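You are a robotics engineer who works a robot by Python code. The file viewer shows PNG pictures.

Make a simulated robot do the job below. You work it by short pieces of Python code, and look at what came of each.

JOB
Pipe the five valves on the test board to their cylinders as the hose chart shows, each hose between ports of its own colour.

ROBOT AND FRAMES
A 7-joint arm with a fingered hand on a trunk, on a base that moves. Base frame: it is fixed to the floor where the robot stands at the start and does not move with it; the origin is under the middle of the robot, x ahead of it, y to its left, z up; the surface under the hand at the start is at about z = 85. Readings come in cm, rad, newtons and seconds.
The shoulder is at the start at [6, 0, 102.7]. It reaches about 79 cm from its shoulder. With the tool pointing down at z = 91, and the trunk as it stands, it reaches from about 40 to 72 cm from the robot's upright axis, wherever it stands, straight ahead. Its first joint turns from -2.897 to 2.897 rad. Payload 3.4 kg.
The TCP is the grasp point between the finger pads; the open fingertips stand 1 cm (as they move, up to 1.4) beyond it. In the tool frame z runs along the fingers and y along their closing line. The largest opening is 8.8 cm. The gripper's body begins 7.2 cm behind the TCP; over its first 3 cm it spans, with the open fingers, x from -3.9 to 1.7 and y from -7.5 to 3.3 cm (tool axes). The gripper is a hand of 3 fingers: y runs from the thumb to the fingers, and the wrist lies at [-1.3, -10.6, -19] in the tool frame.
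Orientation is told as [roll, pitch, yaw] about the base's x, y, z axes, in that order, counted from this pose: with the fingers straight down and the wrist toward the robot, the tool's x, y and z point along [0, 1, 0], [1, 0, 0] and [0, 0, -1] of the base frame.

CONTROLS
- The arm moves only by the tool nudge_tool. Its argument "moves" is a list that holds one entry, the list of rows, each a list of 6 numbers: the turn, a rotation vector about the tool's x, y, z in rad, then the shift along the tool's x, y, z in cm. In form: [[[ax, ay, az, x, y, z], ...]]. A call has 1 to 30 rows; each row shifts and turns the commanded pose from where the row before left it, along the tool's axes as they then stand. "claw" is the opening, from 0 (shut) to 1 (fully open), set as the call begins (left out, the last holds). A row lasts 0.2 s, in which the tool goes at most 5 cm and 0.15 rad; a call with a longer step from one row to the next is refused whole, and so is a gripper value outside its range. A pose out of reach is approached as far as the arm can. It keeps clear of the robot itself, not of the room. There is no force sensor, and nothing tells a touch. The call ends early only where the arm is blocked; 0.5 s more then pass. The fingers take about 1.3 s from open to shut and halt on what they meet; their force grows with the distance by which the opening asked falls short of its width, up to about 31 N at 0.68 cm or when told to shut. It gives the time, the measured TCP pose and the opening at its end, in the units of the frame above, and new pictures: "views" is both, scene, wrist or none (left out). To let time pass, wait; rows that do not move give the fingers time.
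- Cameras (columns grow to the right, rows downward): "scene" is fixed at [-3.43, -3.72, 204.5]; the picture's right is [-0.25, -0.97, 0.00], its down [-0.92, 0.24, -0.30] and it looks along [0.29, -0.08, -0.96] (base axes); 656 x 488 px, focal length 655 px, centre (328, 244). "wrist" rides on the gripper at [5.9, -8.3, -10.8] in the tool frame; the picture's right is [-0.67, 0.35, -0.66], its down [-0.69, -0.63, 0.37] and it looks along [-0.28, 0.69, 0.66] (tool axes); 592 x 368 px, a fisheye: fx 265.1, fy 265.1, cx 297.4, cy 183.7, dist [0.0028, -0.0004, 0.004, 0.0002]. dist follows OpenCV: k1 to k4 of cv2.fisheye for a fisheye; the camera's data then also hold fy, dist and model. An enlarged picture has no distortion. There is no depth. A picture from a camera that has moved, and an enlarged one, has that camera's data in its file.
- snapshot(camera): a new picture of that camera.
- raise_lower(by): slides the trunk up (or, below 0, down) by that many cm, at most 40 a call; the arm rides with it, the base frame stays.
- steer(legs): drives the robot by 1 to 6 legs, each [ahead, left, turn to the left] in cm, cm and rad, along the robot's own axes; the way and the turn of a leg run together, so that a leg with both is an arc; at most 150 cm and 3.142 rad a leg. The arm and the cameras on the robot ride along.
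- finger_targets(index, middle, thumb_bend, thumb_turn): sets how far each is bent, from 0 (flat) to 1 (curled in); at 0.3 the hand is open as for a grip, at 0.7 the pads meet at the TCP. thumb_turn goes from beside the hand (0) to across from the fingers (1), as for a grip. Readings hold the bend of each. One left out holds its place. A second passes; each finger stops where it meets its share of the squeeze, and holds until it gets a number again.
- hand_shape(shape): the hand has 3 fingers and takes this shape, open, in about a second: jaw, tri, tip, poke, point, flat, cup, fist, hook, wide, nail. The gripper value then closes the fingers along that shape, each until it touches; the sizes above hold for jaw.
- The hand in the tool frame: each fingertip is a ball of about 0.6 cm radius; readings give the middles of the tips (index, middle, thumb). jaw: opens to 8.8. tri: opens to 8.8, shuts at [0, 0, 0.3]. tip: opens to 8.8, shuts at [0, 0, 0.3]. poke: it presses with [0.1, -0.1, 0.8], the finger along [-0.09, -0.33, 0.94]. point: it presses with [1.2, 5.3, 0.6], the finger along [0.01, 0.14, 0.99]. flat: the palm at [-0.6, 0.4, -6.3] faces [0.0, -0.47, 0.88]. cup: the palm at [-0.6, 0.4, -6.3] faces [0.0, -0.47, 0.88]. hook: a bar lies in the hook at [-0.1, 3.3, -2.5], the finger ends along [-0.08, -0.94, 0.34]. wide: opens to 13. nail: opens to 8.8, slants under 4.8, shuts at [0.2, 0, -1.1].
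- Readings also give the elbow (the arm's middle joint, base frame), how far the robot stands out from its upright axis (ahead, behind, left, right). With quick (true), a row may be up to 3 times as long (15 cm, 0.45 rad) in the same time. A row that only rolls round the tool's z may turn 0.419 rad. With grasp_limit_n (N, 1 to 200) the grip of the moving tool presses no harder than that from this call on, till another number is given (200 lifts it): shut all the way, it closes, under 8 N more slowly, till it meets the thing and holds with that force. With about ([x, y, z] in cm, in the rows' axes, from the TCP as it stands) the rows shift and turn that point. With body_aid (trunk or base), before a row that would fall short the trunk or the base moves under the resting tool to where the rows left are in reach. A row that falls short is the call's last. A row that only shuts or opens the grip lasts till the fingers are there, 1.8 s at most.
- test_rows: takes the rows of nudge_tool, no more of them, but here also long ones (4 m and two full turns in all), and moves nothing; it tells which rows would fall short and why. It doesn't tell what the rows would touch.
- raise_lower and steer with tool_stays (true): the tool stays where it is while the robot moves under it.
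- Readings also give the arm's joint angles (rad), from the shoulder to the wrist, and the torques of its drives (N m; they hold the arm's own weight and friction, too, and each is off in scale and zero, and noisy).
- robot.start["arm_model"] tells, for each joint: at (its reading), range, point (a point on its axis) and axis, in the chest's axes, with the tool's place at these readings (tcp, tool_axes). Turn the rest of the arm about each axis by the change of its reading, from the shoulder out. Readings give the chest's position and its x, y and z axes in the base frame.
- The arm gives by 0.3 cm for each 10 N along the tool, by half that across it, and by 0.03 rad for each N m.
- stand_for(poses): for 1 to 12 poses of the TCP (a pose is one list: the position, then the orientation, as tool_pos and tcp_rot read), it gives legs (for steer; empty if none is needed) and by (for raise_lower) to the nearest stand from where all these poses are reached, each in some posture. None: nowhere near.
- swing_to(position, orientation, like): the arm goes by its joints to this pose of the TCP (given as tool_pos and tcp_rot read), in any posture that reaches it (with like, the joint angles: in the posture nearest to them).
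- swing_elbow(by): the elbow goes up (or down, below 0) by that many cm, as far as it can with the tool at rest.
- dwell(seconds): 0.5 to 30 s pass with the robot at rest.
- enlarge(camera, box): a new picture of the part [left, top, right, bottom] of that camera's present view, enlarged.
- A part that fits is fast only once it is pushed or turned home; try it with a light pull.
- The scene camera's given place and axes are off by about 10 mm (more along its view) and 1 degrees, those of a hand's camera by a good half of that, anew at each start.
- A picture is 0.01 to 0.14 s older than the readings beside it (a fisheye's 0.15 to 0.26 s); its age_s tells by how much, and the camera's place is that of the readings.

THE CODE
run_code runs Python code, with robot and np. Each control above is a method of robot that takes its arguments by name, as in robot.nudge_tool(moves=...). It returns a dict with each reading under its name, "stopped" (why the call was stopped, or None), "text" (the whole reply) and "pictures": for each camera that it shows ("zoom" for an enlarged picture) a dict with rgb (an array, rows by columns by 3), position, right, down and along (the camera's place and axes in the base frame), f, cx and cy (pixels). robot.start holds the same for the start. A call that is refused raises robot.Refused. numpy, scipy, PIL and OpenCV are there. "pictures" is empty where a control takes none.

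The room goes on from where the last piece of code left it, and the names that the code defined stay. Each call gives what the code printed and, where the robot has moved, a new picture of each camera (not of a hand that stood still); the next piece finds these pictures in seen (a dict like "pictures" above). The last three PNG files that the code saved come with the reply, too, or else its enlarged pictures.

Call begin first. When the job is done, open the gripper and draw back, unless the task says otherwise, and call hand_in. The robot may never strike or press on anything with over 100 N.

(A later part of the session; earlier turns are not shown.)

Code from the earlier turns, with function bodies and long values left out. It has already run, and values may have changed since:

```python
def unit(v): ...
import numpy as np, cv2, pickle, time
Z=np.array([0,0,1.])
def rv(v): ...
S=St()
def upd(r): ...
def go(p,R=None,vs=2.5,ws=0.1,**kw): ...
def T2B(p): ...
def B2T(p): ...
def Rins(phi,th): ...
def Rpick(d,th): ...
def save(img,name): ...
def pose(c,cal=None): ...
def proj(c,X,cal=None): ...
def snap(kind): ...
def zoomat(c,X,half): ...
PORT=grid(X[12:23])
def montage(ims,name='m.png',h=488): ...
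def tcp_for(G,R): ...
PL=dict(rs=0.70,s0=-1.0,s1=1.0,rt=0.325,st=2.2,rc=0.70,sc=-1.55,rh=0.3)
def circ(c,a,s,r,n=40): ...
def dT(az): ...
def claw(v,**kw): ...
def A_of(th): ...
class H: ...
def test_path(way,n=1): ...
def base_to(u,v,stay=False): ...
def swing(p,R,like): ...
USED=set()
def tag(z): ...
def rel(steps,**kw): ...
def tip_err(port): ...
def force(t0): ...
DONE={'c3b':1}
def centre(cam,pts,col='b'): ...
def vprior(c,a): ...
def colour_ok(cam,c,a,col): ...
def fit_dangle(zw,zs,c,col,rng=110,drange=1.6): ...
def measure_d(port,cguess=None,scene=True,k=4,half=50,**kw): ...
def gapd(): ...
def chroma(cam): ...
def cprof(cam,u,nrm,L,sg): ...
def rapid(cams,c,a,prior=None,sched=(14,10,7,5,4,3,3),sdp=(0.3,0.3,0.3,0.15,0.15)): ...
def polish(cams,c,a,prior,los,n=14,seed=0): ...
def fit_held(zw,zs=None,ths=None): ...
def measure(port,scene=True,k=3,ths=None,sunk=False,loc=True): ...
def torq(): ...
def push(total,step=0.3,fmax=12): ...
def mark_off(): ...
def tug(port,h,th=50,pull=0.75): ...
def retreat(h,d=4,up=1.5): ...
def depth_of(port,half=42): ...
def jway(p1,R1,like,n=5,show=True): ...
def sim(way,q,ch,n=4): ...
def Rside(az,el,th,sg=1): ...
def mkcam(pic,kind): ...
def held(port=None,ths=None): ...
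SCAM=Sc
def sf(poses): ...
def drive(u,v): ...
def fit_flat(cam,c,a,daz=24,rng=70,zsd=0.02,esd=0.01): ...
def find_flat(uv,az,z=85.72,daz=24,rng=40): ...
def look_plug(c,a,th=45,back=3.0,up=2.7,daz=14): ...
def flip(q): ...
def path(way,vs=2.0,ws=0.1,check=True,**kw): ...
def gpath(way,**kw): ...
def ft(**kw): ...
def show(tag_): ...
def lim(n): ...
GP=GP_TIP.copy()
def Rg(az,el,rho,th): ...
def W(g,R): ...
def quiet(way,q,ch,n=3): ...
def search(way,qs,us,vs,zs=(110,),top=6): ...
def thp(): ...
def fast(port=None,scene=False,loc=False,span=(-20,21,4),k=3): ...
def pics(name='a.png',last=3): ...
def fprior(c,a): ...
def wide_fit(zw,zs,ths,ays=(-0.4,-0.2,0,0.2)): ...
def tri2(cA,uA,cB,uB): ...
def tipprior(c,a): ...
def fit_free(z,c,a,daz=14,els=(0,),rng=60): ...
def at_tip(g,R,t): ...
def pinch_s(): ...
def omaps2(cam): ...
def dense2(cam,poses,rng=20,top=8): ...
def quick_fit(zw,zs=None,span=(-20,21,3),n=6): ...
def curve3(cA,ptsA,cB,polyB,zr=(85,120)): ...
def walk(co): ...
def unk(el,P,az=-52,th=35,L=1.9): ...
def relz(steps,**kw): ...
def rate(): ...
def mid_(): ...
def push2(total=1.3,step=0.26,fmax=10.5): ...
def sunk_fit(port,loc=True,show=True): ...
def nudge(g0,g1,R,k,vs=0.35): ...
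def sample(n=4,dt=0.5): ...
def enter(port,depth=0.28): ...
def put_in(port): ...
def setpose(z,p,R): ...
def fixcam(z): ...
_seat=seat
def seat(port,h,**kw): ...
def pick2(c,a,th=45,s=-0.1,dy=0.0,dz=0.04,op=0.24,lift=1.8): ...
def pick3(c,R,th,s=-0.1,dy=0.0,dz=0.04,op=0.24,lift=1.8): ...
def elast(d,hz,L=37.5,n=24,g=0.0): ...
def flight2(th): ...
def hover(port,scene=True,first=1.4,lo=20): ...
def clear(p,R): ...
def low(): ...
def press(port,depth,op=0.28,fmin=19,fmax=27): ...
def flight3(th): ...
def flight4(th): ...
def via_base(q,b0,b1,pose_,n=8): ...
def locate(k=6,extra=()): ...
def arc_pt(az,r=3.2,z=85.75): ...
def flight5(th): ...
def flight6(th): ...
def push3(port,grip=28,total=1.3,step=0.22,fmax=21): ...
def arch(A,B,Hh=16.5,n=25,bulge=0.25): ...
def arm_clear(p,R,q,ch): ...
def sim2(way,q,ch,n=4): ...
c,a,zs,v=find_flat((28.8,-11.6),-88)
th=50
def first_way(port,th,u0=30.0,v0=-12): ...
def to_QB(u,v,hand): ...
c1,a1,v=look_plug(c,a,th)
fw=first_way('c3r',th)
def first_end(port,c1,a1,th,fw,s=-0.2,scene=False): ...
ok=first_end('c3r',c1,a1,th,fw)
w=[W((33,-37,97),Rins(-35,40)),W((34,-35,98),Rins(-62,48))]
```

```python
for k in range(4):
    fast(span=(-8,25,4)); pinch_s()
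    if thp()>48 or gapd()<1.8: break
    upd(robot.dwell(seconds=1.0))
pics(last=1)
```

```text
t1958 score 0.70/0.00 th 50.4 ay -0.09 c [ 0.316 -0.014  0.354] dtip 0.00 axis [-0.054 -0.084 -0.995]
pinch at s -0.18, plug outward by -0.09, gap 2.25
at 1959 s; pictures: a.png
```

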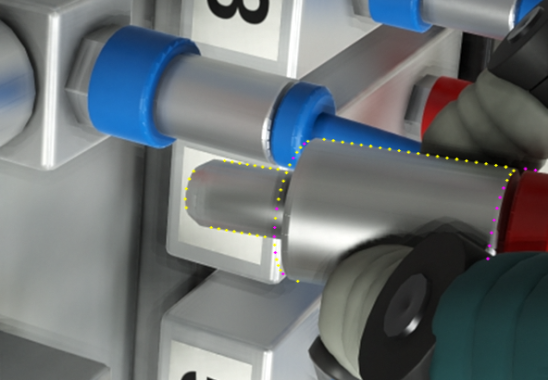

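```python
path([W((33.7,-37.7,95.3),Rins(-40,54))],vs=2.0,ws=0.13); print(S.q)
H.a=unit(A_of(55)+[0,-0.09,0]); fast('c3r',scene=False,loc=True,span=(-16,17,4),k=4); pinch_s(); ok=False
if H.v>0.45 and 32<thp()<70: ok=hover('c3r',scene=True)
print(ok)
if ok:
    BUSY={'c3r'}; d=put_in('c3r'); print('depth',d)
pics(last=2)
```

```text
[ 1.428  0.874  0.848  1.571  0.326  0.503 -2.283]
  pnp n 4 worst 0.58 true-read [0.13 0.02 0.02]
t1961 score 0.60/0.00 th 56.6 ay -0.09 c [0.251 0.003 0.381] dtip -0.00 axis [-0.025 -0.095 -0.995] tip-port [-0.228 -0.012  2.263]
   hole shift [-0.233 -0.79 ] gap 1.96
pinch at s -0.16, plug outward by -0.14, gap 1.96
  pnp n 3 worst 0.10 true-read [ 0.12 -0.04  0.19]
t1962 score 0.66/0.66 th 53.9 ay -0.17 c [0.205 0.008 0.322] dtip -0.17 axis [-0.093 -0.049 -0.994] tip-port [-0.289 -0.032  1.628]
   hole shift [0.167 0.364] gap 2.19
  pnp n 3 worst 0.40 true-read [-0.02  0.01  0.24]
t1963 score 0.66/0.56 th 59.1 ay -0.10 c [0.157 0.006 0.229] dtip -0.01 axis [ 0.12   0.007 -0.993] tip-port [0.263 0.026 0.663]
   hole shift [ 0.2   -0.017] gap 2.19
  pnp n 2 worst 0.02 true-read [0.2  0.04 0.01]
t1964 score 0.60/0.51 th 56.1 ay -0.14 c [0.199 0.01  0.324] dtip -0.12 axis [-0.07   0.008 -0.998] tip-port [ 0.015 -0.007  0.303]
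   hole shift None gap 2.19
  pnp n 3 worst 0.27 true-read [-0.01 -0.05  0.03]
t1965 score 0.63/0.59 th 54.1 ay -0.17 c [0.197 0.015 0.339] dtip -0.20 axis [-0.045 -0.005 -0.999] tip-port [-0.199 -0.003  0.497]
   hole shift [-0.337 -0.425] gap 2.19
  pnp n 3 worst 0.31 true-read [ 0.05 -0.1   0.24]
t1965 score 0.66/0.62 th 53.8 ay -0.18 c [0.192 0.035 0.37 ] dtip -0.15 axis [-0.01   0.006 -1.   ] tip-port [0.025 0.011 0.366]
   hole shift [0.409 0.451] gap 2.19
True
entered, force [ 1.  -0.2 -1.6]
push 0.16/3/0.06 0.41/5/0.18 0.68/7/0.24 0.80/10/0.23 0.90/12/0.23
  pnp n 2 worst 0.02 true-read [ 0.2  -0.08 -0.  ]
sunk: score 0.63 depth 0.64 tilt [-0.07 -0.06 -1.  ] tip [-0.03  0.01 -0.64] pinch-port [0.11 0.09 1.46]
pinch at s 0.16, plug outward by -0.02, gap 1.97
depth 0.6366853610687855
at 1971 s; pictures: scene, wrist, a.png
```

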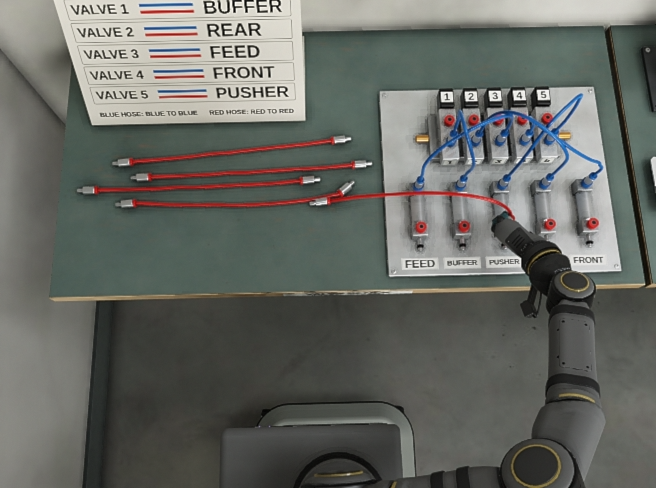

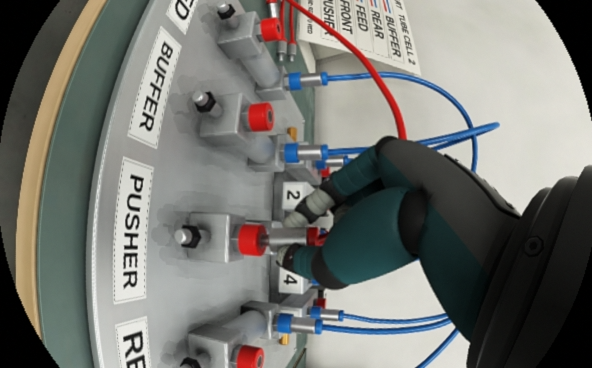

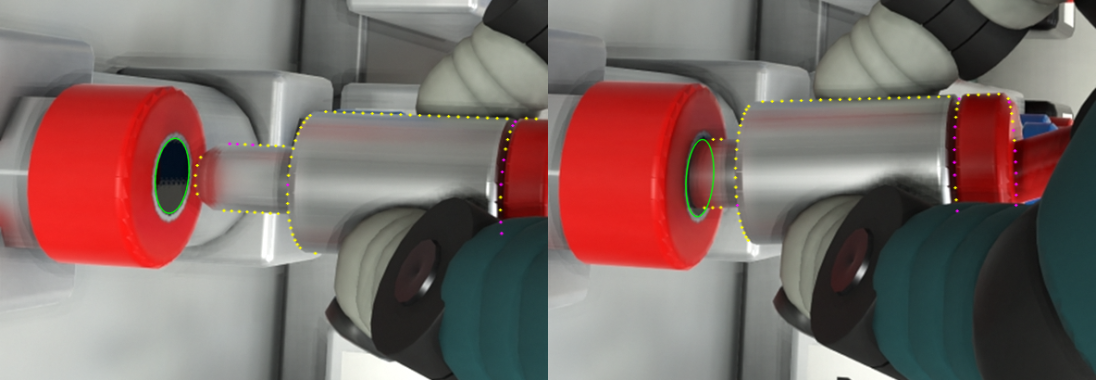

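```python
def seat2(port,h0,h,depth,ease=0.4,out=3.2):
    """let go, back out level, come in again at collar height and press"""
    rel([(Z*ease,np.zeros(3),0.25)]); claw(0.3,grasp_limit_n=200)
    go(S.p-dT(h0)*out+Z*0.3,S.R,vs=0.7)
    top=PL['st']-PL['sc']-depth; R=Rins(h,49); path([(tcp_for(PORT[port]+Z*(top+0.85)-dT(h)*out,R),R)],vs=1.2,ws=0.12)
    locate(k=3); mark_off(); d,v=depth_of(port); print('standing at %.2f (score %.2f)'%(d,v))
    if v<0.35 or d<0.35: save(H.seat,'a.png'); return False
    ok=_seat(port,h,back=0,depth=float(np.clip(d,0.45,1.1)),op=0.3); save(H.seat,'a.png'); return ok
ok=seat2('c3r',-40,5,d); print(ok)
```

```text
pnp n 2 worst 0.05 true-read [ 0.36 -0.09 -0.03]
standing at 0.73 (score 0.26)
False
at 1976 s; pictures: scene, wrist, a.png
```

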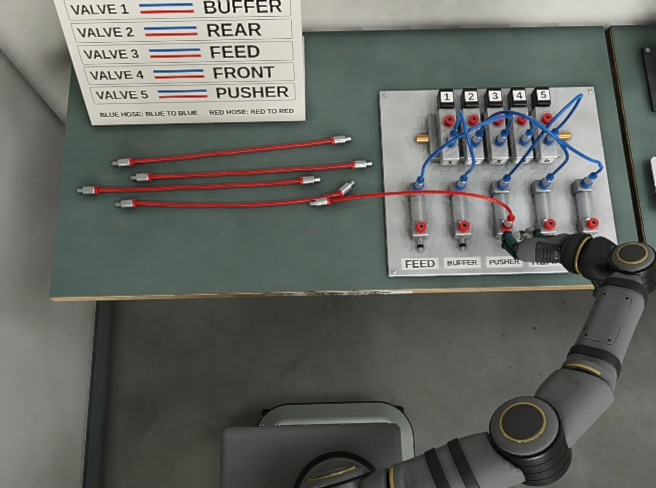

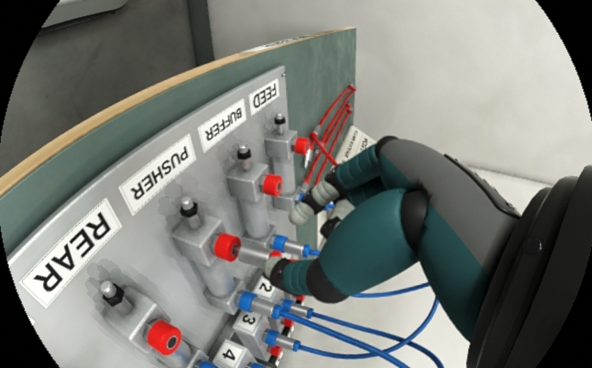

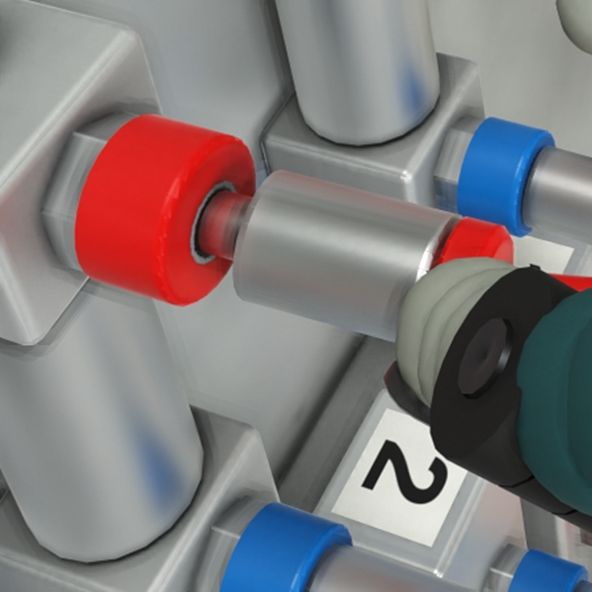

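```python
ok=_seat('c3r',5,back=0,depth=0.52,op=0.3); print(ok); save(H.seat,'a.png')
```

```text
pnp fallback: few ports ['c4r']
seat: gap 2.15 0.52/-1 0.76/-1 1.02/-0 1.15/4 1.07/8 1.15/11 1.39/15 1.39/18
  pnp n 3 worst 0.07 true-read [ 0.23 -0.08  0.1 ]
DEPTH c3r 1.04 (score 0.29)
False
at 1991 s; pictures: scene, wrist, a.png
```

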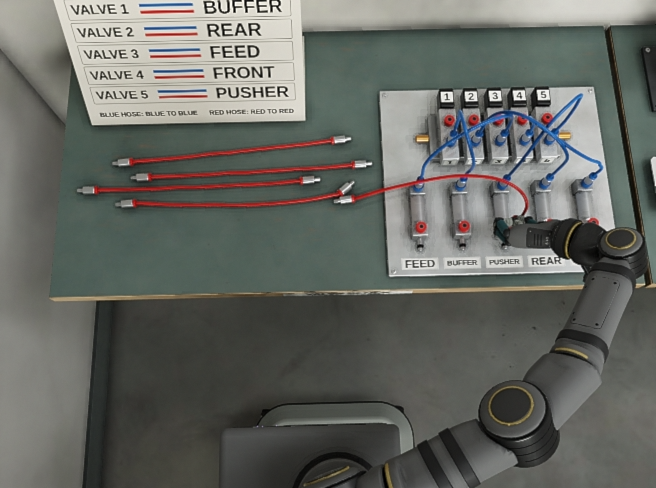

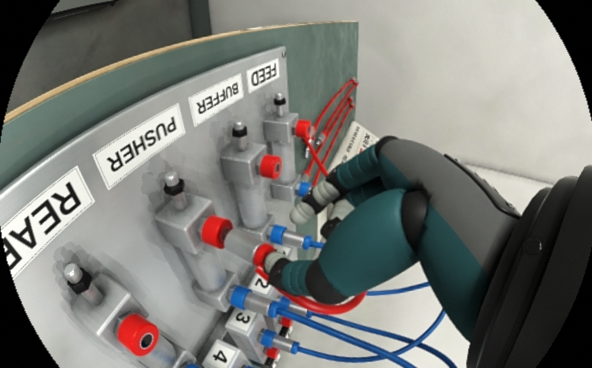

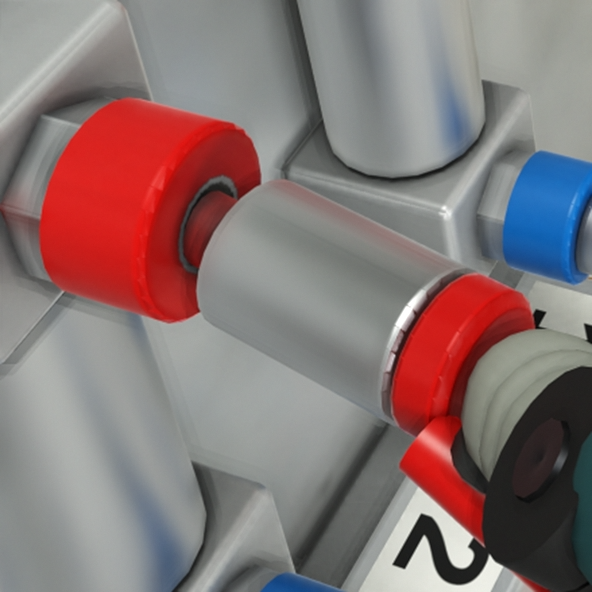

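```python
USED.discard('c3r'); DONE.pop('c3r',None); upd(robot.dwell(seconds=0.5))
Wc=snap('wrist'); im1=zoomat(Wc,PORT['c3r']+Z*3,70)['rgb']; im2=zoomat(SCAM,PORT['c3r']+Z*3,35)['rgb']; montage([im1,im2],'a.png',520)
print(S.tips,[np.round(B2T(S.p+H.good[0]+S.R@t-PORT['c3r']),2) for t in S.tips],np.round(force(H.t0),1))
```

```text
[[-0.04  2.02  0.29]
 [-0.8  -0.23 -3.93]
 [-0.03 -1.82  0.27]] [array([-0.46,  2.72,  3.82]), array([-2.48,  0.28,  7.49]), array([-0.14, -1.11,  3.84])] [ -2.  -11.1  -6.6]
at 1992 s; pictures: scene, wrist, a.png
```

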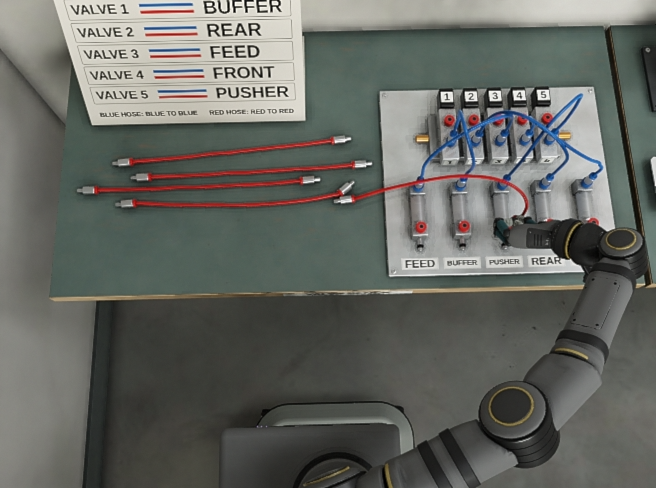

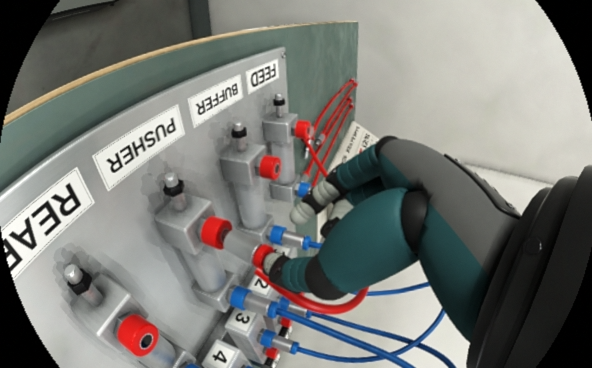

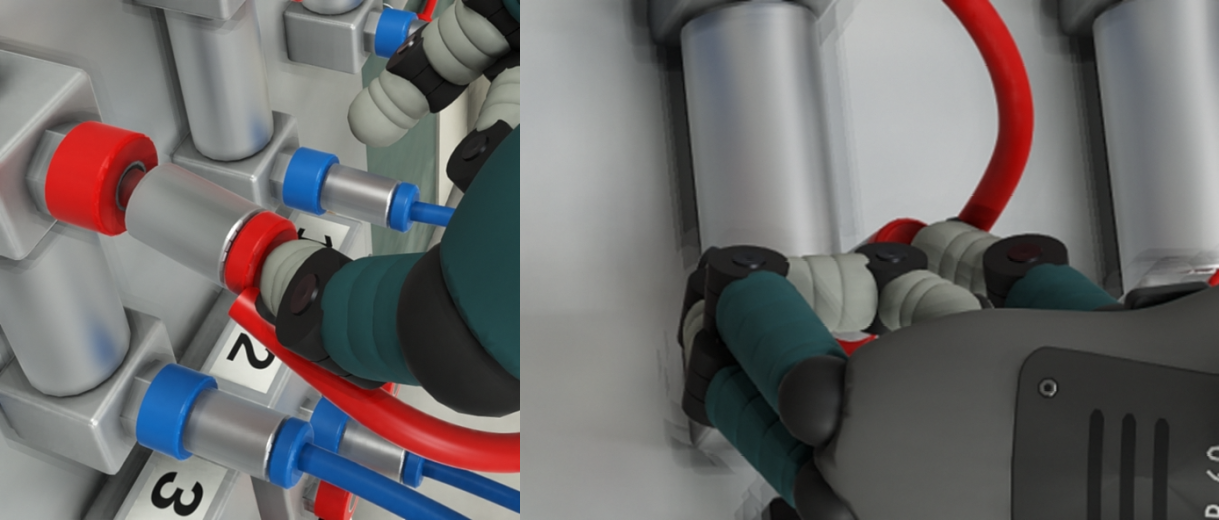

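```python
go(S.p+dT(90)*1.6+Z*0.2,S.R,vs=0.25); print(np.round(force(H.t0),1))
im1=zoomat(snap('wrist'),PORT['c3r']+Z*3,70)['rgb']
go(S.p+dT(180)*3.0,S.R,vs=0.35); print(np.round(force(H.t0),1))
im2=zoomat(snap('wrist'),PORT['c3r']+Z*3,70)['rgb']; montage([im1,im2],'a.png',500)
```

```text
go err [-0.1   -0.516 -0.17 ] 0.013798158856209625
[ 0.4 -2.6 -6.9]
go err [ 0.155 -0.139 -0.38 ] 0.011355875923938167
[-1.4  0.1  0.9]
at 1996 s; pictures: scene, wrist, a.png
```

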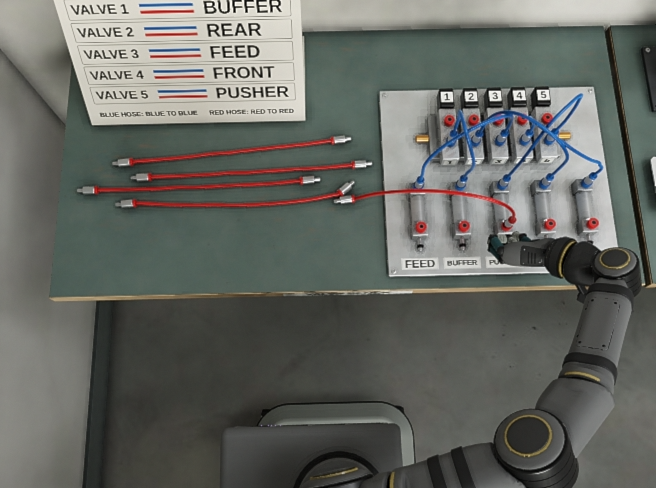

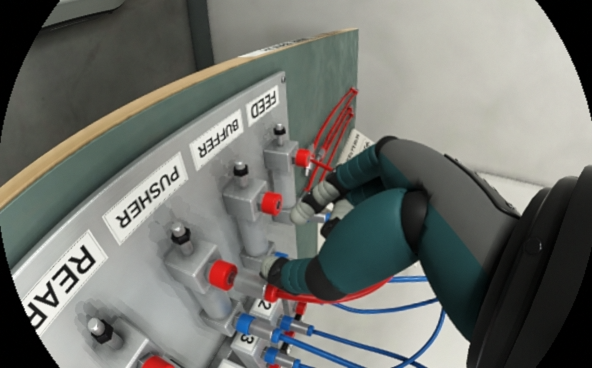

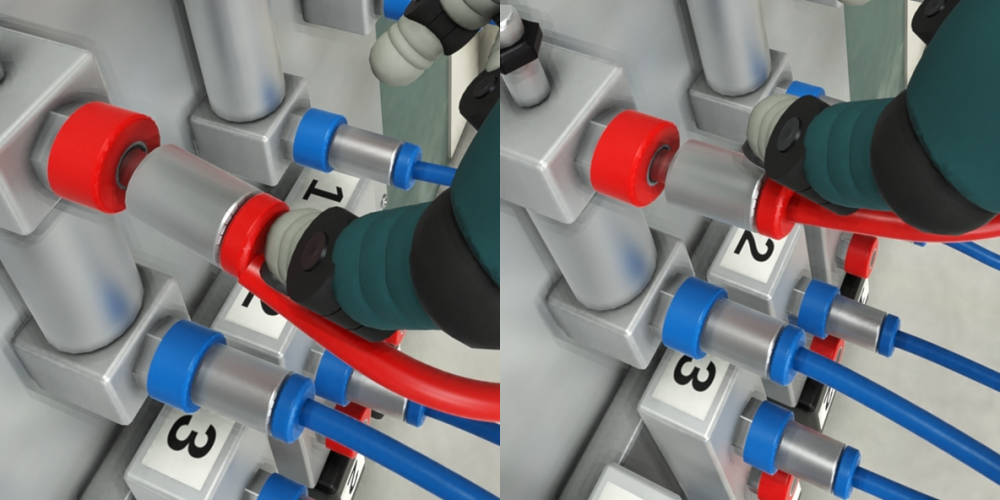

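```python
def stand_fit(port,scene=True):
    """pose of a plug that stands loosely in its port"""
    H.col=port[-1]; P=PORT[port]; locate(k=4); mark_off(); H.dR=H.R@S.R.T
    zw=tag(fixcam(zoomat(snap('wrist'),P+Z*1.7,46))); zw['sunk']=P[2]+0.05; zw['tips']=S.tips.copy()
    def pr(c,a):
        x=c+a*((P[2]-0.15-c[2])/a[2])-P; return np.r_[x[:2]/0.07,a[:2]/0.25]
    poses=[]
    for t1 in (-0.2,-0.1,0,0.1,0.2):
        for t2 in (-0.2,-0.1,0,0.1,0.2):
            a=unit(np.array([t1,t2,-1.])); poses.append((P-a*(PL['st']-0.55),a))
    out=[rapid([zw],c,a,pr,sched=(7,5,4,3)) for v,c,a in dense2(zw,poses,top=10,rng=24)]; c,a,v=max(out,key=lambda b:b[2])
    c,a,v=polish([zw],c,a,pr,unit(c-pose(zw)[0]),n=16); zs=None; v2=0
    if scene:
        zs=tag(zoomat(SCAM,P+Z*2,55)); zs['sunk']=P[2]+0.05; c,a,v2=rapid([zw,zs],c,a,pr,sched=(6,4,3,3))
    else: rapid([zw],c,a,pr,sched=(3,))
    H.C,H.A,H.v=c,a,v; H.shots.append((zw,zs,port,c.copy()))
    print('standing: score %.2f/%.2f depth %.2f axis'%(v,v2,-tip_err(port)[2]),np.round(B2T(a),2),'collar top',np.round(B2T(c+a*PL['sc']-P),2)); return c,a,v
R=Rins(5,49); path([(tcp_for(PORT['c3r']+Z*4.6-dT(5)*3.0+dT(95)*1.2,R),R)],vs=0.7)
cS,aS,v=stand_fit('c3r'); pics(last=1)
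```

```text
pnp n 2 worst 0.02 true-read [0.31 0.06 0.07]
standing: score 0.79/0.59 depth 0.57 axis [ 0.04 -0.01 -1.  ] collar top [-0.17  0.06  3.34]
at 1997 s; pictures: scene, wrist, a.png
```

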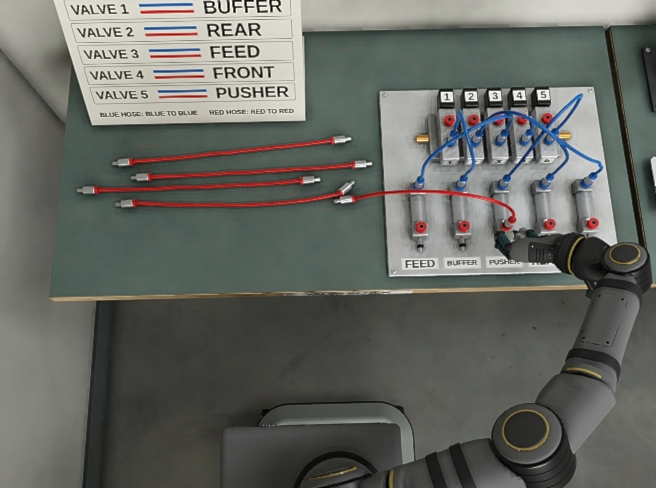

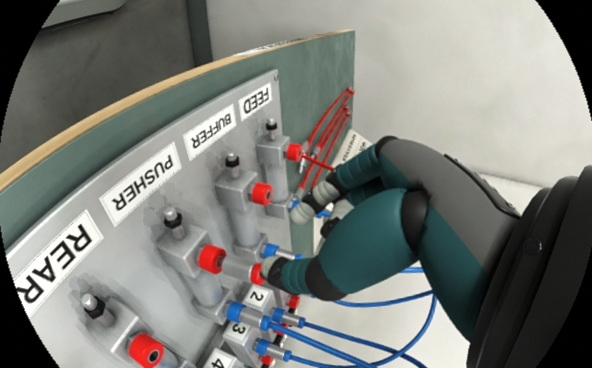

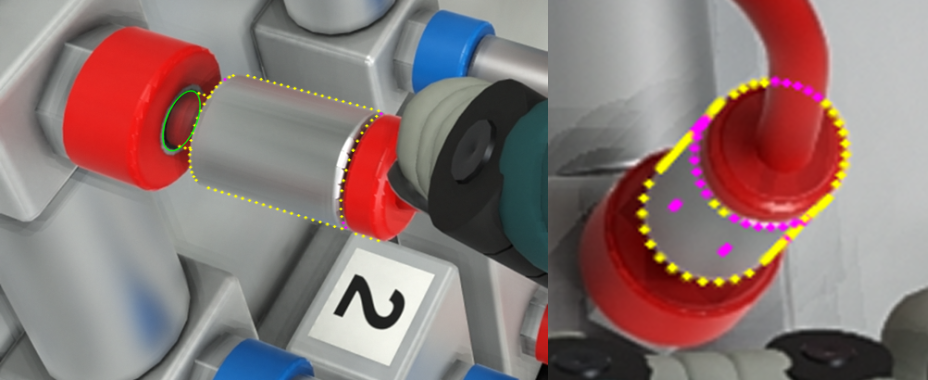

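```python
def grab_hose(port,h,cS,aS,beyond=0.15,side=0.0,op=0.3,th=49,up=0.85):
    R=Rins(h,th); T=cS+aS*PL['sc']+Z*up+dT(h)*beyond+dT(h+90)*side
    if abs(S.w/8.8-op)>0.05: claw(op,grasp_limit_n=200)
    p=tcp_for(T,R)-H.good[0]; path([(p-dT(h)*2,R),(p,R)],vs=0.7,ws=0.06)
    locate(k=3); d=T-(H.p+H.R@GP)
    if np.linalg.norm(d)>0.1: rel([(d,np.zeros(3),0.3)])
    claw(0.0,grasp_limit_n=200); m=mid_(); print('closed: gap %.2f mid'%gapd(),m,'rel port',np.round(B2T(H.p+H.R@m-PORT[port]),2))
    montage([zoomat(snap('wrist'),T,45)['rgb'],zoomat(SCAM,T,25)['rgb']],'a.png',480)
    return 0.86<gapd()<1.6 and abs(m[1])<0.4
print(GP); ok=grab_hose('c3r',0,cS,aS,side=0.15); print(ok)
```

```text
[0.04 0.   0.27]
  pnp n 3 worst 0.05 true-read [ 0.05 -0.07  0.01]
closed: gap 1.13 mid [ 0.065 -0.115  0.395] rel port [0.04 0.09 4.08]
True
at 2001 s; pictures: scene, wrist, a.png
```

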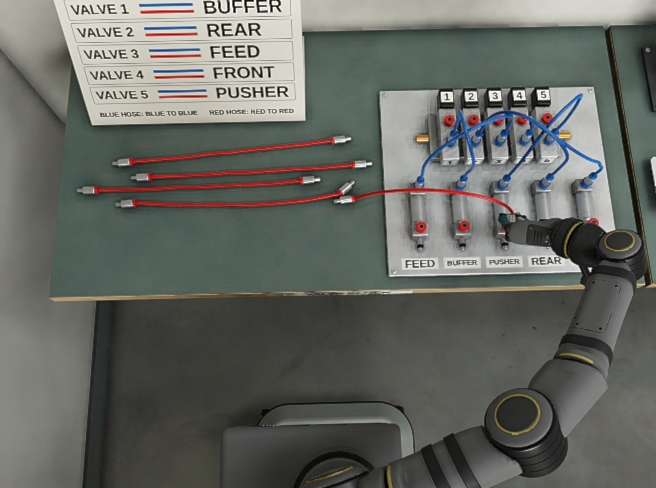

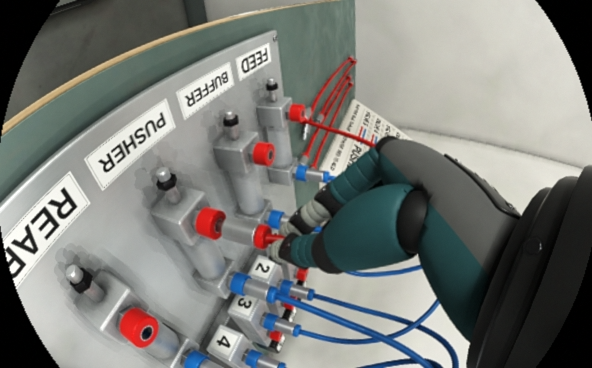

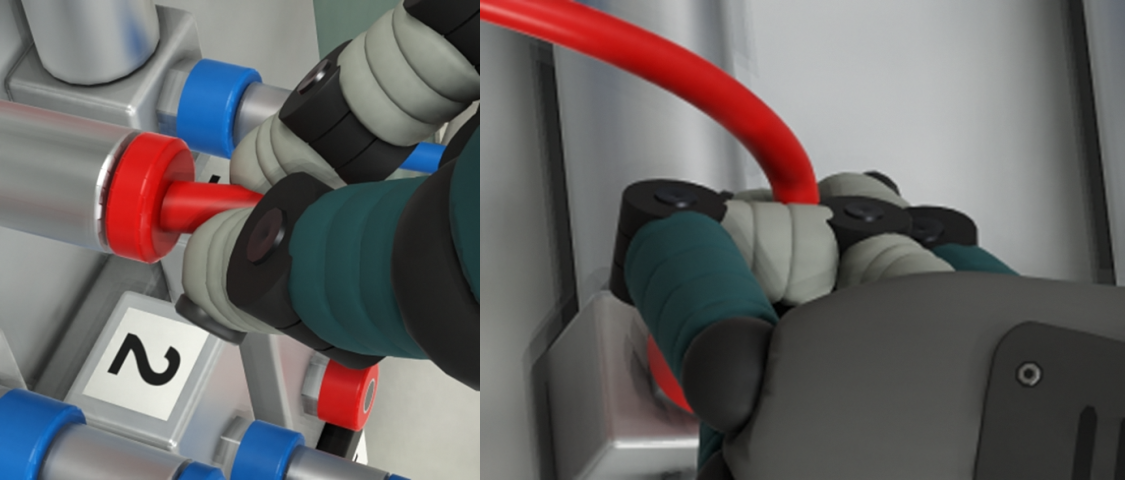

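```python
d=press('c3r',0.57,op=0.3,fmin=18)
```

```text
press: gap 1.49 0.35/2 0.44/4 0.57/10 0.77/11 1.23/6 1.45/9 1.59/12 1.60/14 1.84/18
  pnp n 2 worst 0.02 true-read [ 0.2  -0.02  0.1 ]
DEPTH c3r 0.90 (score 0.42)
at 2013 s; pictures: scene, wrist, b.png
```

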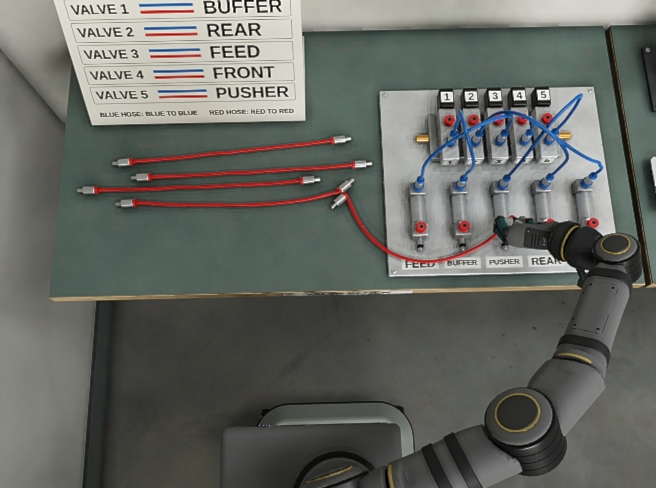

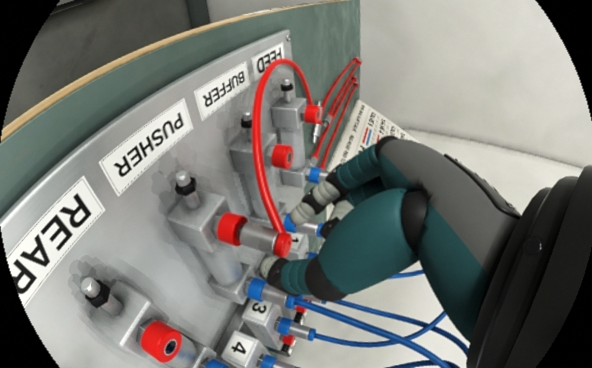

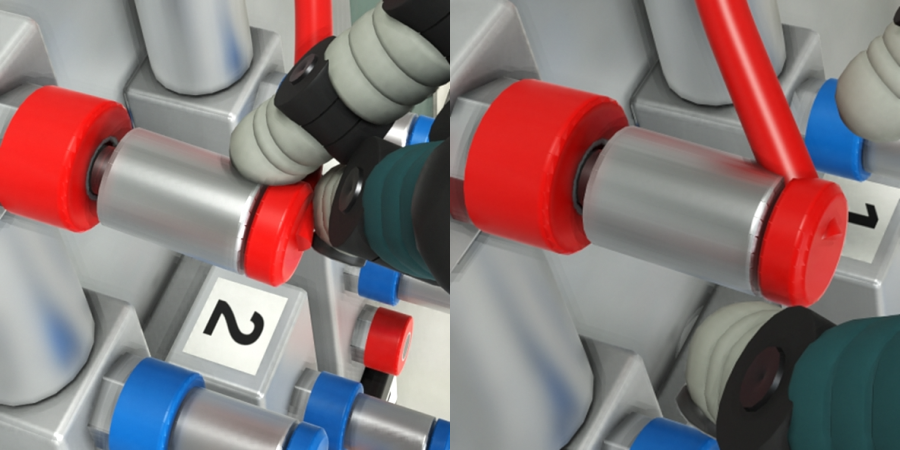

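```python
USED.discard('c3r'); DONE.pop('c3r',None)
go(S.p+Z*2.5-dT(0)*2,S.R,vs=0.7)
cS,aS,v=stand_fit('c3r'); pics(last=1)
```

```text
pnp n 3 worst 0.07 true-read [ 0.34  0.06 -0.03]
standing: score 0.61/0.55 depth 0.90 axis [-0.02  0.02 -1.  ] collar top [ 0.08 -0.06  3.01]
at 2014 s; pictures: scene, wrist, a.png
```

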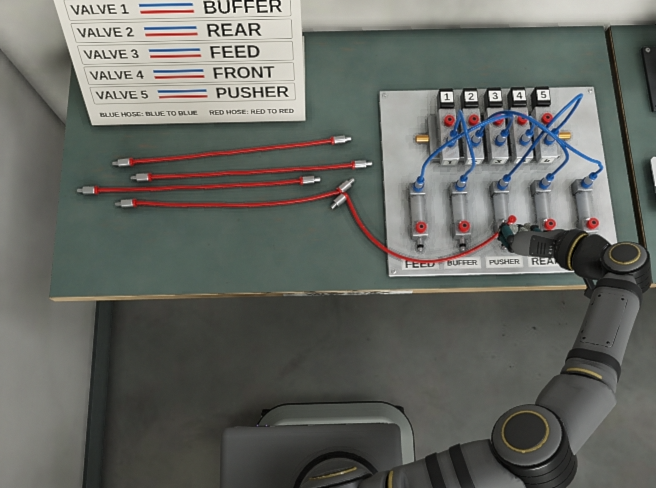

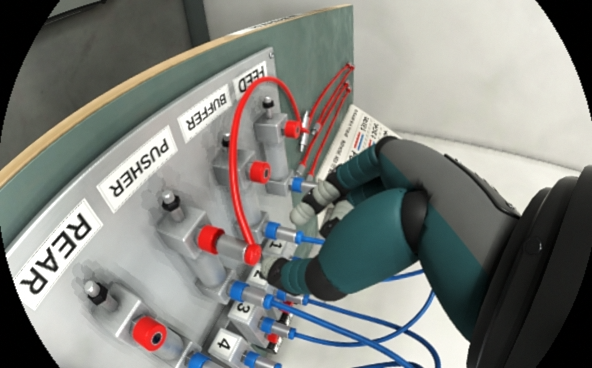

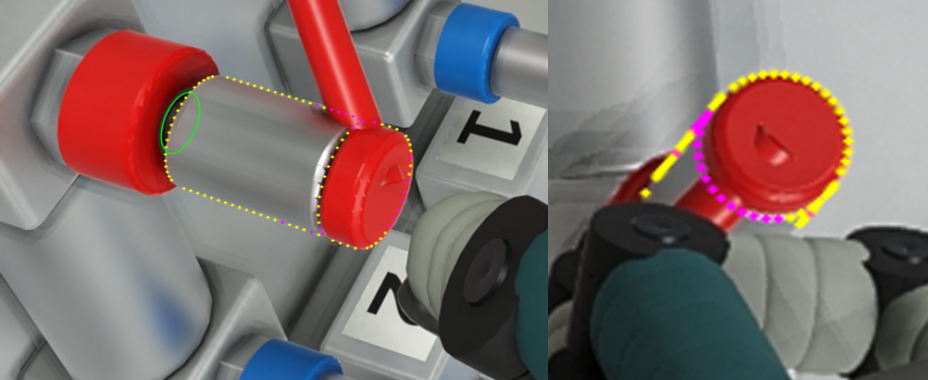

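```python
def Rpoke(h):
    R=Rins(h,90); f=R@unit(np.array([-0.09,-0.33,0.94])); w=np.cross(f,-Z); return rv(w/np.linalg.norm(w)*np.arcsin(np.linalg.norm(w))*0.8)@R
go(S.p+Z*3-dT(0)*1,S.R,vs=0.9); upd(robot.hand_shape(shape='poke')); t=S.tips[0].copy(); print(t)
Rk=Rpoke(-10); top=cS+aS*PL['sc']
way=[(top+Z*3.5-Rk@t,Rk),(top+Z*1.1-Rk@t,Rk)]
q=sim2(way,S.q,(S.cp,S.cR)); path(way,vs=1.0,ws=0.1)
locate(k=4); print(np.round(B2T(H.p+H.R@S.tips[0]-top),2))
montage([zoomat(snap('wrist'),top,45)['rgb'],zoomat(SCAM,top,25)['rgb']],'a.png',480)
```

```text
[0.21 0.29 0.39]
[ 34.1 -38.4  97.4] q [ 0.99  1.34  0.78  0.49 -0.01  1.86 -1.91] err 8.20 fore 9.0 hand 4.1 chart 9.0
[ 34.1 -38.4  95. ] q [ 1.    1.38  0.8   0.49 -0.04  1.84 -1.94] err 8.17 fore 9.0 hand 3.6 chart 9.0
TEST: would fall short: row 2, 3, 4, 5 (row 2: the arm is stretched; short by 0.5 cm and 0.105 rad; no clear posture reaches the last pose from here; it does with the base 14.1 cm ahead and -14.1 to the left; with body_aid the robot looks for a place from which the rows are in reach)
fingertips at the last pose, as now bent (base frame): [[25.4, -44.2, 94.8], [26.0, -46.1, 98.3], [24.4, -45.0, 98.2]]
Traceback (most recent call last):
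  File "code356", line 6, in <module>
    q=sim2(way,S.q,(S.cp,S.cR)); path(way,vs=1.0,ws=0.1)
                                 ~~~~^^^^^^^^^^^^^^^^^^^
RuntimeError: out of reach
at 2017 s; pictures: scene, wrist
```

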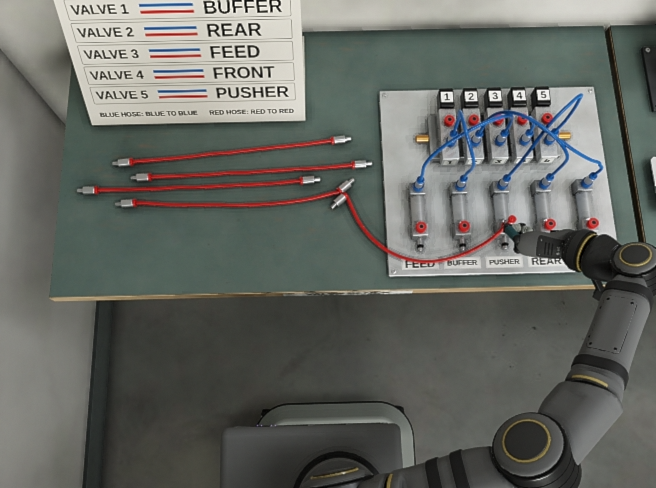

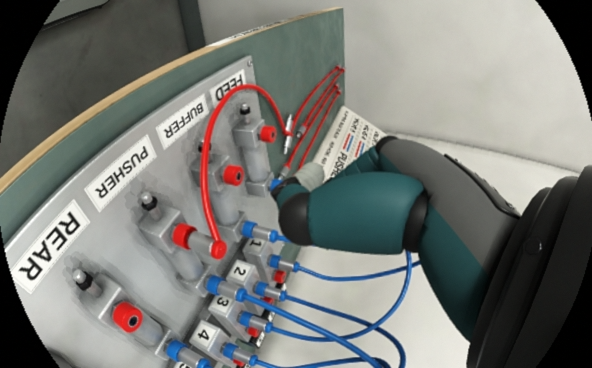

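```python
base_to(-13,-18,stay=True)
def Rpoke(h,k=0.5,th=85):
    R=Rins(h,th); return R@rv(np.array([-0.34*k,0,0]))
Rk=Rpoke(-35); print(B2T(Rk@unit(np.array([-0.09,-0.33,0.94]))))
way=[(top+Z*3.5-Rk@t,Rk),(top+Z*1.1-Rk@t,Rk)]
q=sim2(way,S.q,(S.cp,S.cR)); path(way,vs=1.0,ws=0.1)
locate(k=4); print(np.round(B2T(H.p+H.R@S.tips[0]-top),2))
zs=zoomat(SCAM,top,25); im=zs['rgb'].copy()
cv2.polylines(im,[np.round((proj(zs,circ(top,Z,0,0.72))-0.5)*16).astype(np.int32)],True,(0,255,0),1,cv2.LINE_AA,4)
montage([zoomat(snap('wrist'),top,45)['rgb'],im],'a.png',480)
```

```text
[ 0.048 -0.237 -0.97 ]
[ 33.9 -38.3  97.5] q [ 1.36  0.8   0.84  1.56  0.3   1.01 -1.86] err 0.00 fore 9.0 hand 6.0 chart 9.0
[ 33.9 -38.3  95.1] q [ 1.36  0.87  0.85  1.57  0.26  0.96 -1.88] err 0.00 fore 9.0 hand 5.7 chart 9.0
  pnp n 2 worst 0.01 true-read [ 0.19 -0.02  0.11]
[-0.09 -0.17  1.18]
at 2023 s; pictures: scene, wrist, a.png
```

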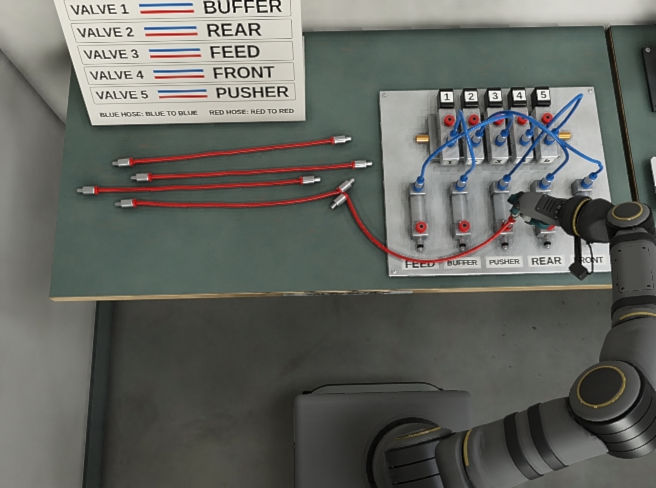

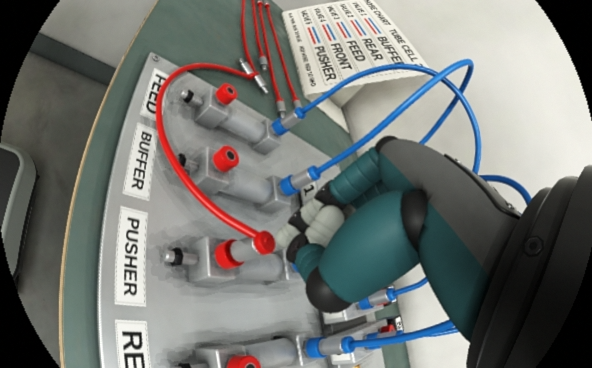

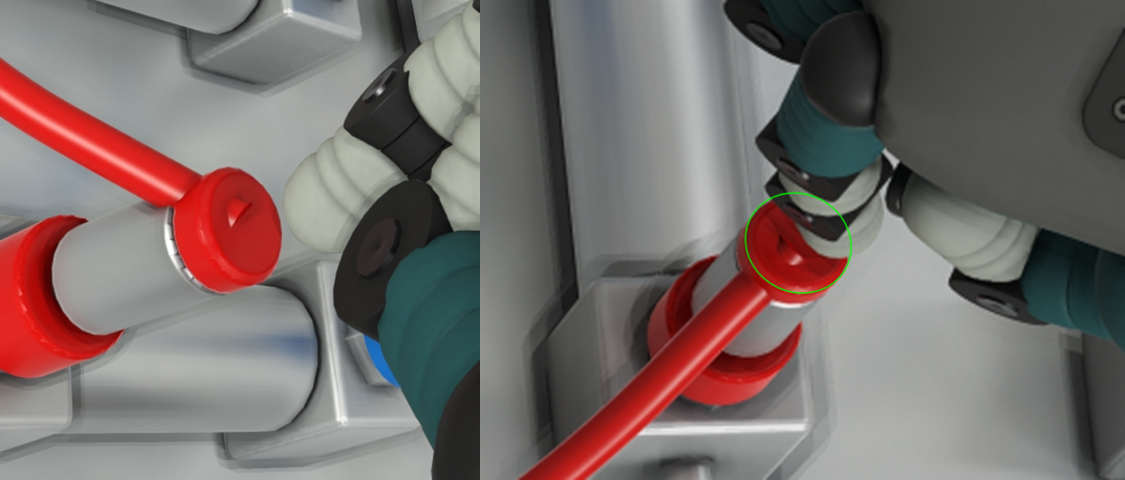

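```python
def poke_press(port,need,fmin=19,fmax=26):
    H.t0=torq(); p0=S.p.copy(); log=[]; cmd=0; t0=S.tips[0].copy()
    for k in range(9):
        dz=0.7 if k==0 else 0.25; rel([(-Z*dz,np.zeros(3),0.17)]); cmd+=dz; F=force(H.t0); mv=(p0+S.R@t0-S.p-S.R@S.tips[0]); log.append('%.2f/%.0f/%.2f'%(mv[2],-F[2],np.linalg.norm(mv[:2])))
        if (mv[2]>need and -F[2]>fmin) or -F[2]>fmax or mv[2]>need+0.5: break
    print('poke',' '.join(log)); rel([(Z*(cmd+0.8),np.zeros(3),0.4)])
rel([(T2B([0.0,0.15,0]),np.zeros(3),0.2)])
poke_press('c3r',0.58+0.25)
cS,aS,v=stand_fit('c3r'); pics(last=1)
```

```text
poke 0.61/2/0.16 0.72/4/0.09 0.57/9/0.04 0.71/11/0.26 0.93/13/0.43 1.15/16/0.40 1.07/19/0.48 0.97/26/0.31
  pnp n 2 worst 0.02 true-read [-0.03  0.05 -0.06]
standing: score 0.66/0.55 depth 1.08 axis [ 0.01  0.03 -1.  ] collar top [-0.06 -0.11  2.83]
at 2032 s; pictures: scene, wrist, a.png
```

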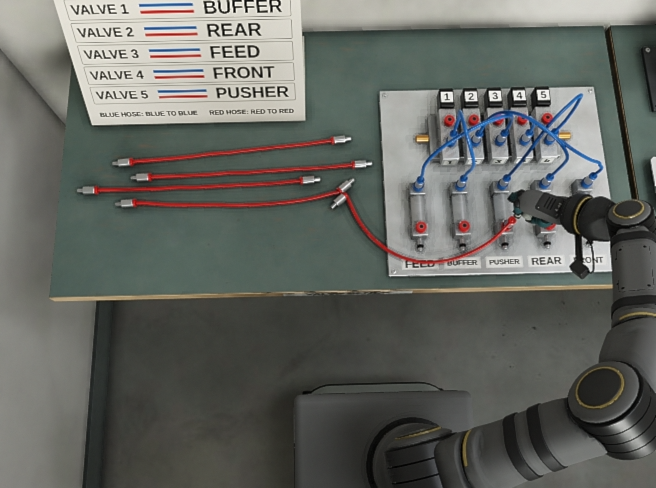

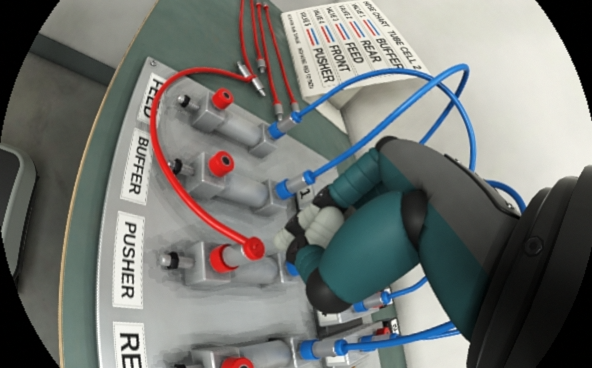

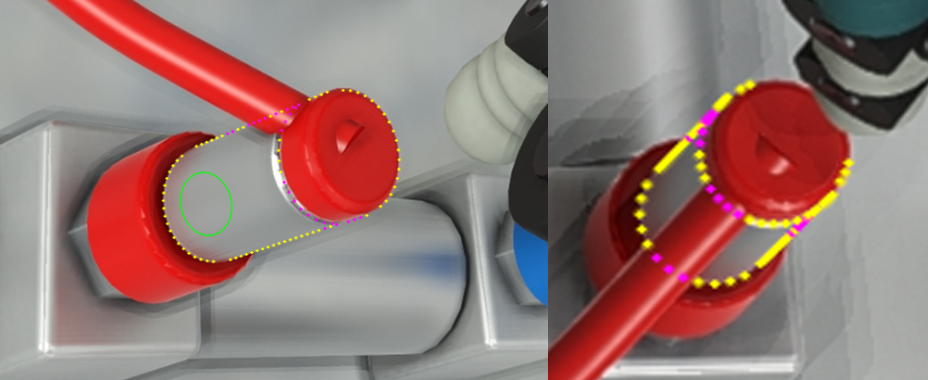

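```python
go(S.p+Z*2-dT(0)*2,S.R,vs=0.9); upd(robot.hand_shape(shape='tip')); claw(0.5)
R=Rins(0,36); path([(tcp_for(PORT['c3r']+Z*4.5-dT(0)*3.5,R),R)],vs=1.2)
locate(k=4); d,v=depth_of('c3r',half=36); print(d,v); save(H.seat,'a.png')
```

```text
pnp n 2 worst 0.03 true-read [ 0.34 -0.03 -0.06]
1.0294619973211923 0.46359582799543203
at 2039 s; pictures: scene, wrist, a.png
```

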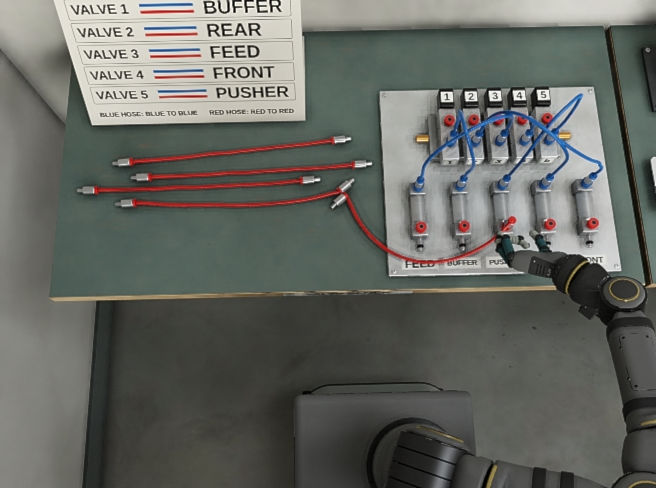

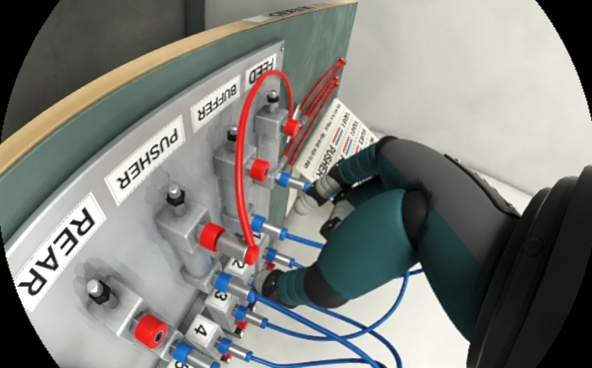

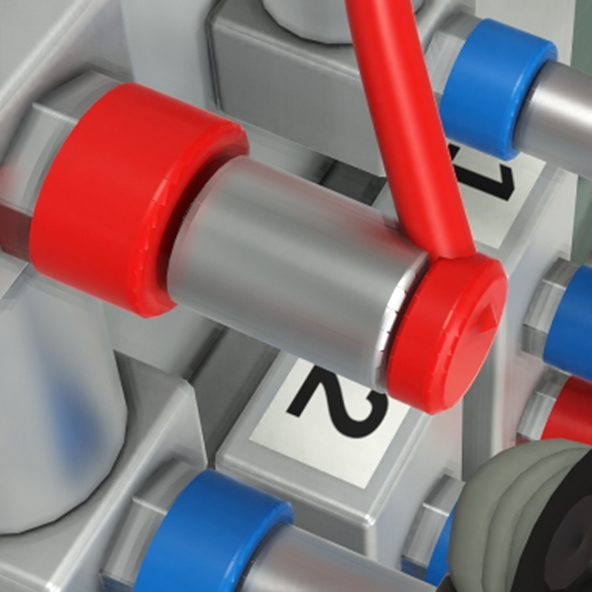

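```python
def press_null(port,need,fmin=17,fmax=26,first=0.5):
    H.t0=torq(); p0=S.p.copy(); log=[]; cmd=0; lat=np.zeros(3)
    for k in range(10):
        dz=first if k==0 else 0.22; rel([(-Z*dz+lat,np.zeros(3),0.15)]); cmd+=dz; F=force(H.t0); mv=p0[2]-S.p[2]; log.append('%.2f/%.0f(%.0f,%.0f)'%(mv,-F[2],F[0],F[1]))
        f=F*[1,1,0]; n=np.linalg.norm(f); lat=-T2B(f/n*min(0.15,0.035*(n-1.5))) if n>1.5 else np.zeros(3)
        if (mv>need and -F[2]>fmin) or -F[2]>fmax or mv>need+0.8: break
    print('press: gap %.2f'%gapd(),' '.join(log)); H.im=zoomat(snap('wrist'),PORT[port]+Z*2,50)['rgb']
    rel([(Z*(cmd-mv+0.25),np.zeros(3),0.3)])
claw(0.0,grasp_limit_n=200); R=Rins(0,55); m=mid_(); T=PORT['c3r']+Z*(2.88+0.95)
path([(T+Z*1.0-dT(0)*1.5-R@m,R),(T-R@m-T2B([0.1,0,0]),R)],vs=0.7)
locate(k=4); print(np.round(B2T(H.p+H.R@mid_()-PORT['c3r']),2),S.tips)
montage([zoomat(snap('wrist'),T,45)['rgb'],zoomat(SCAM,T,25)['rgb']],'a.png',480)
```

```text
pnp n 3 worst 0.11 true-read [ 0.13 -0.03  0.03]
[0.49 0.08 3.7 ] [[ 0.37 -1.18 -0.23]
 [-0.77 -0.24 -4.32]
 [-0.55  0.57 -0.24]]
at 2043 s; pictures: scene, wrist, a.png
```

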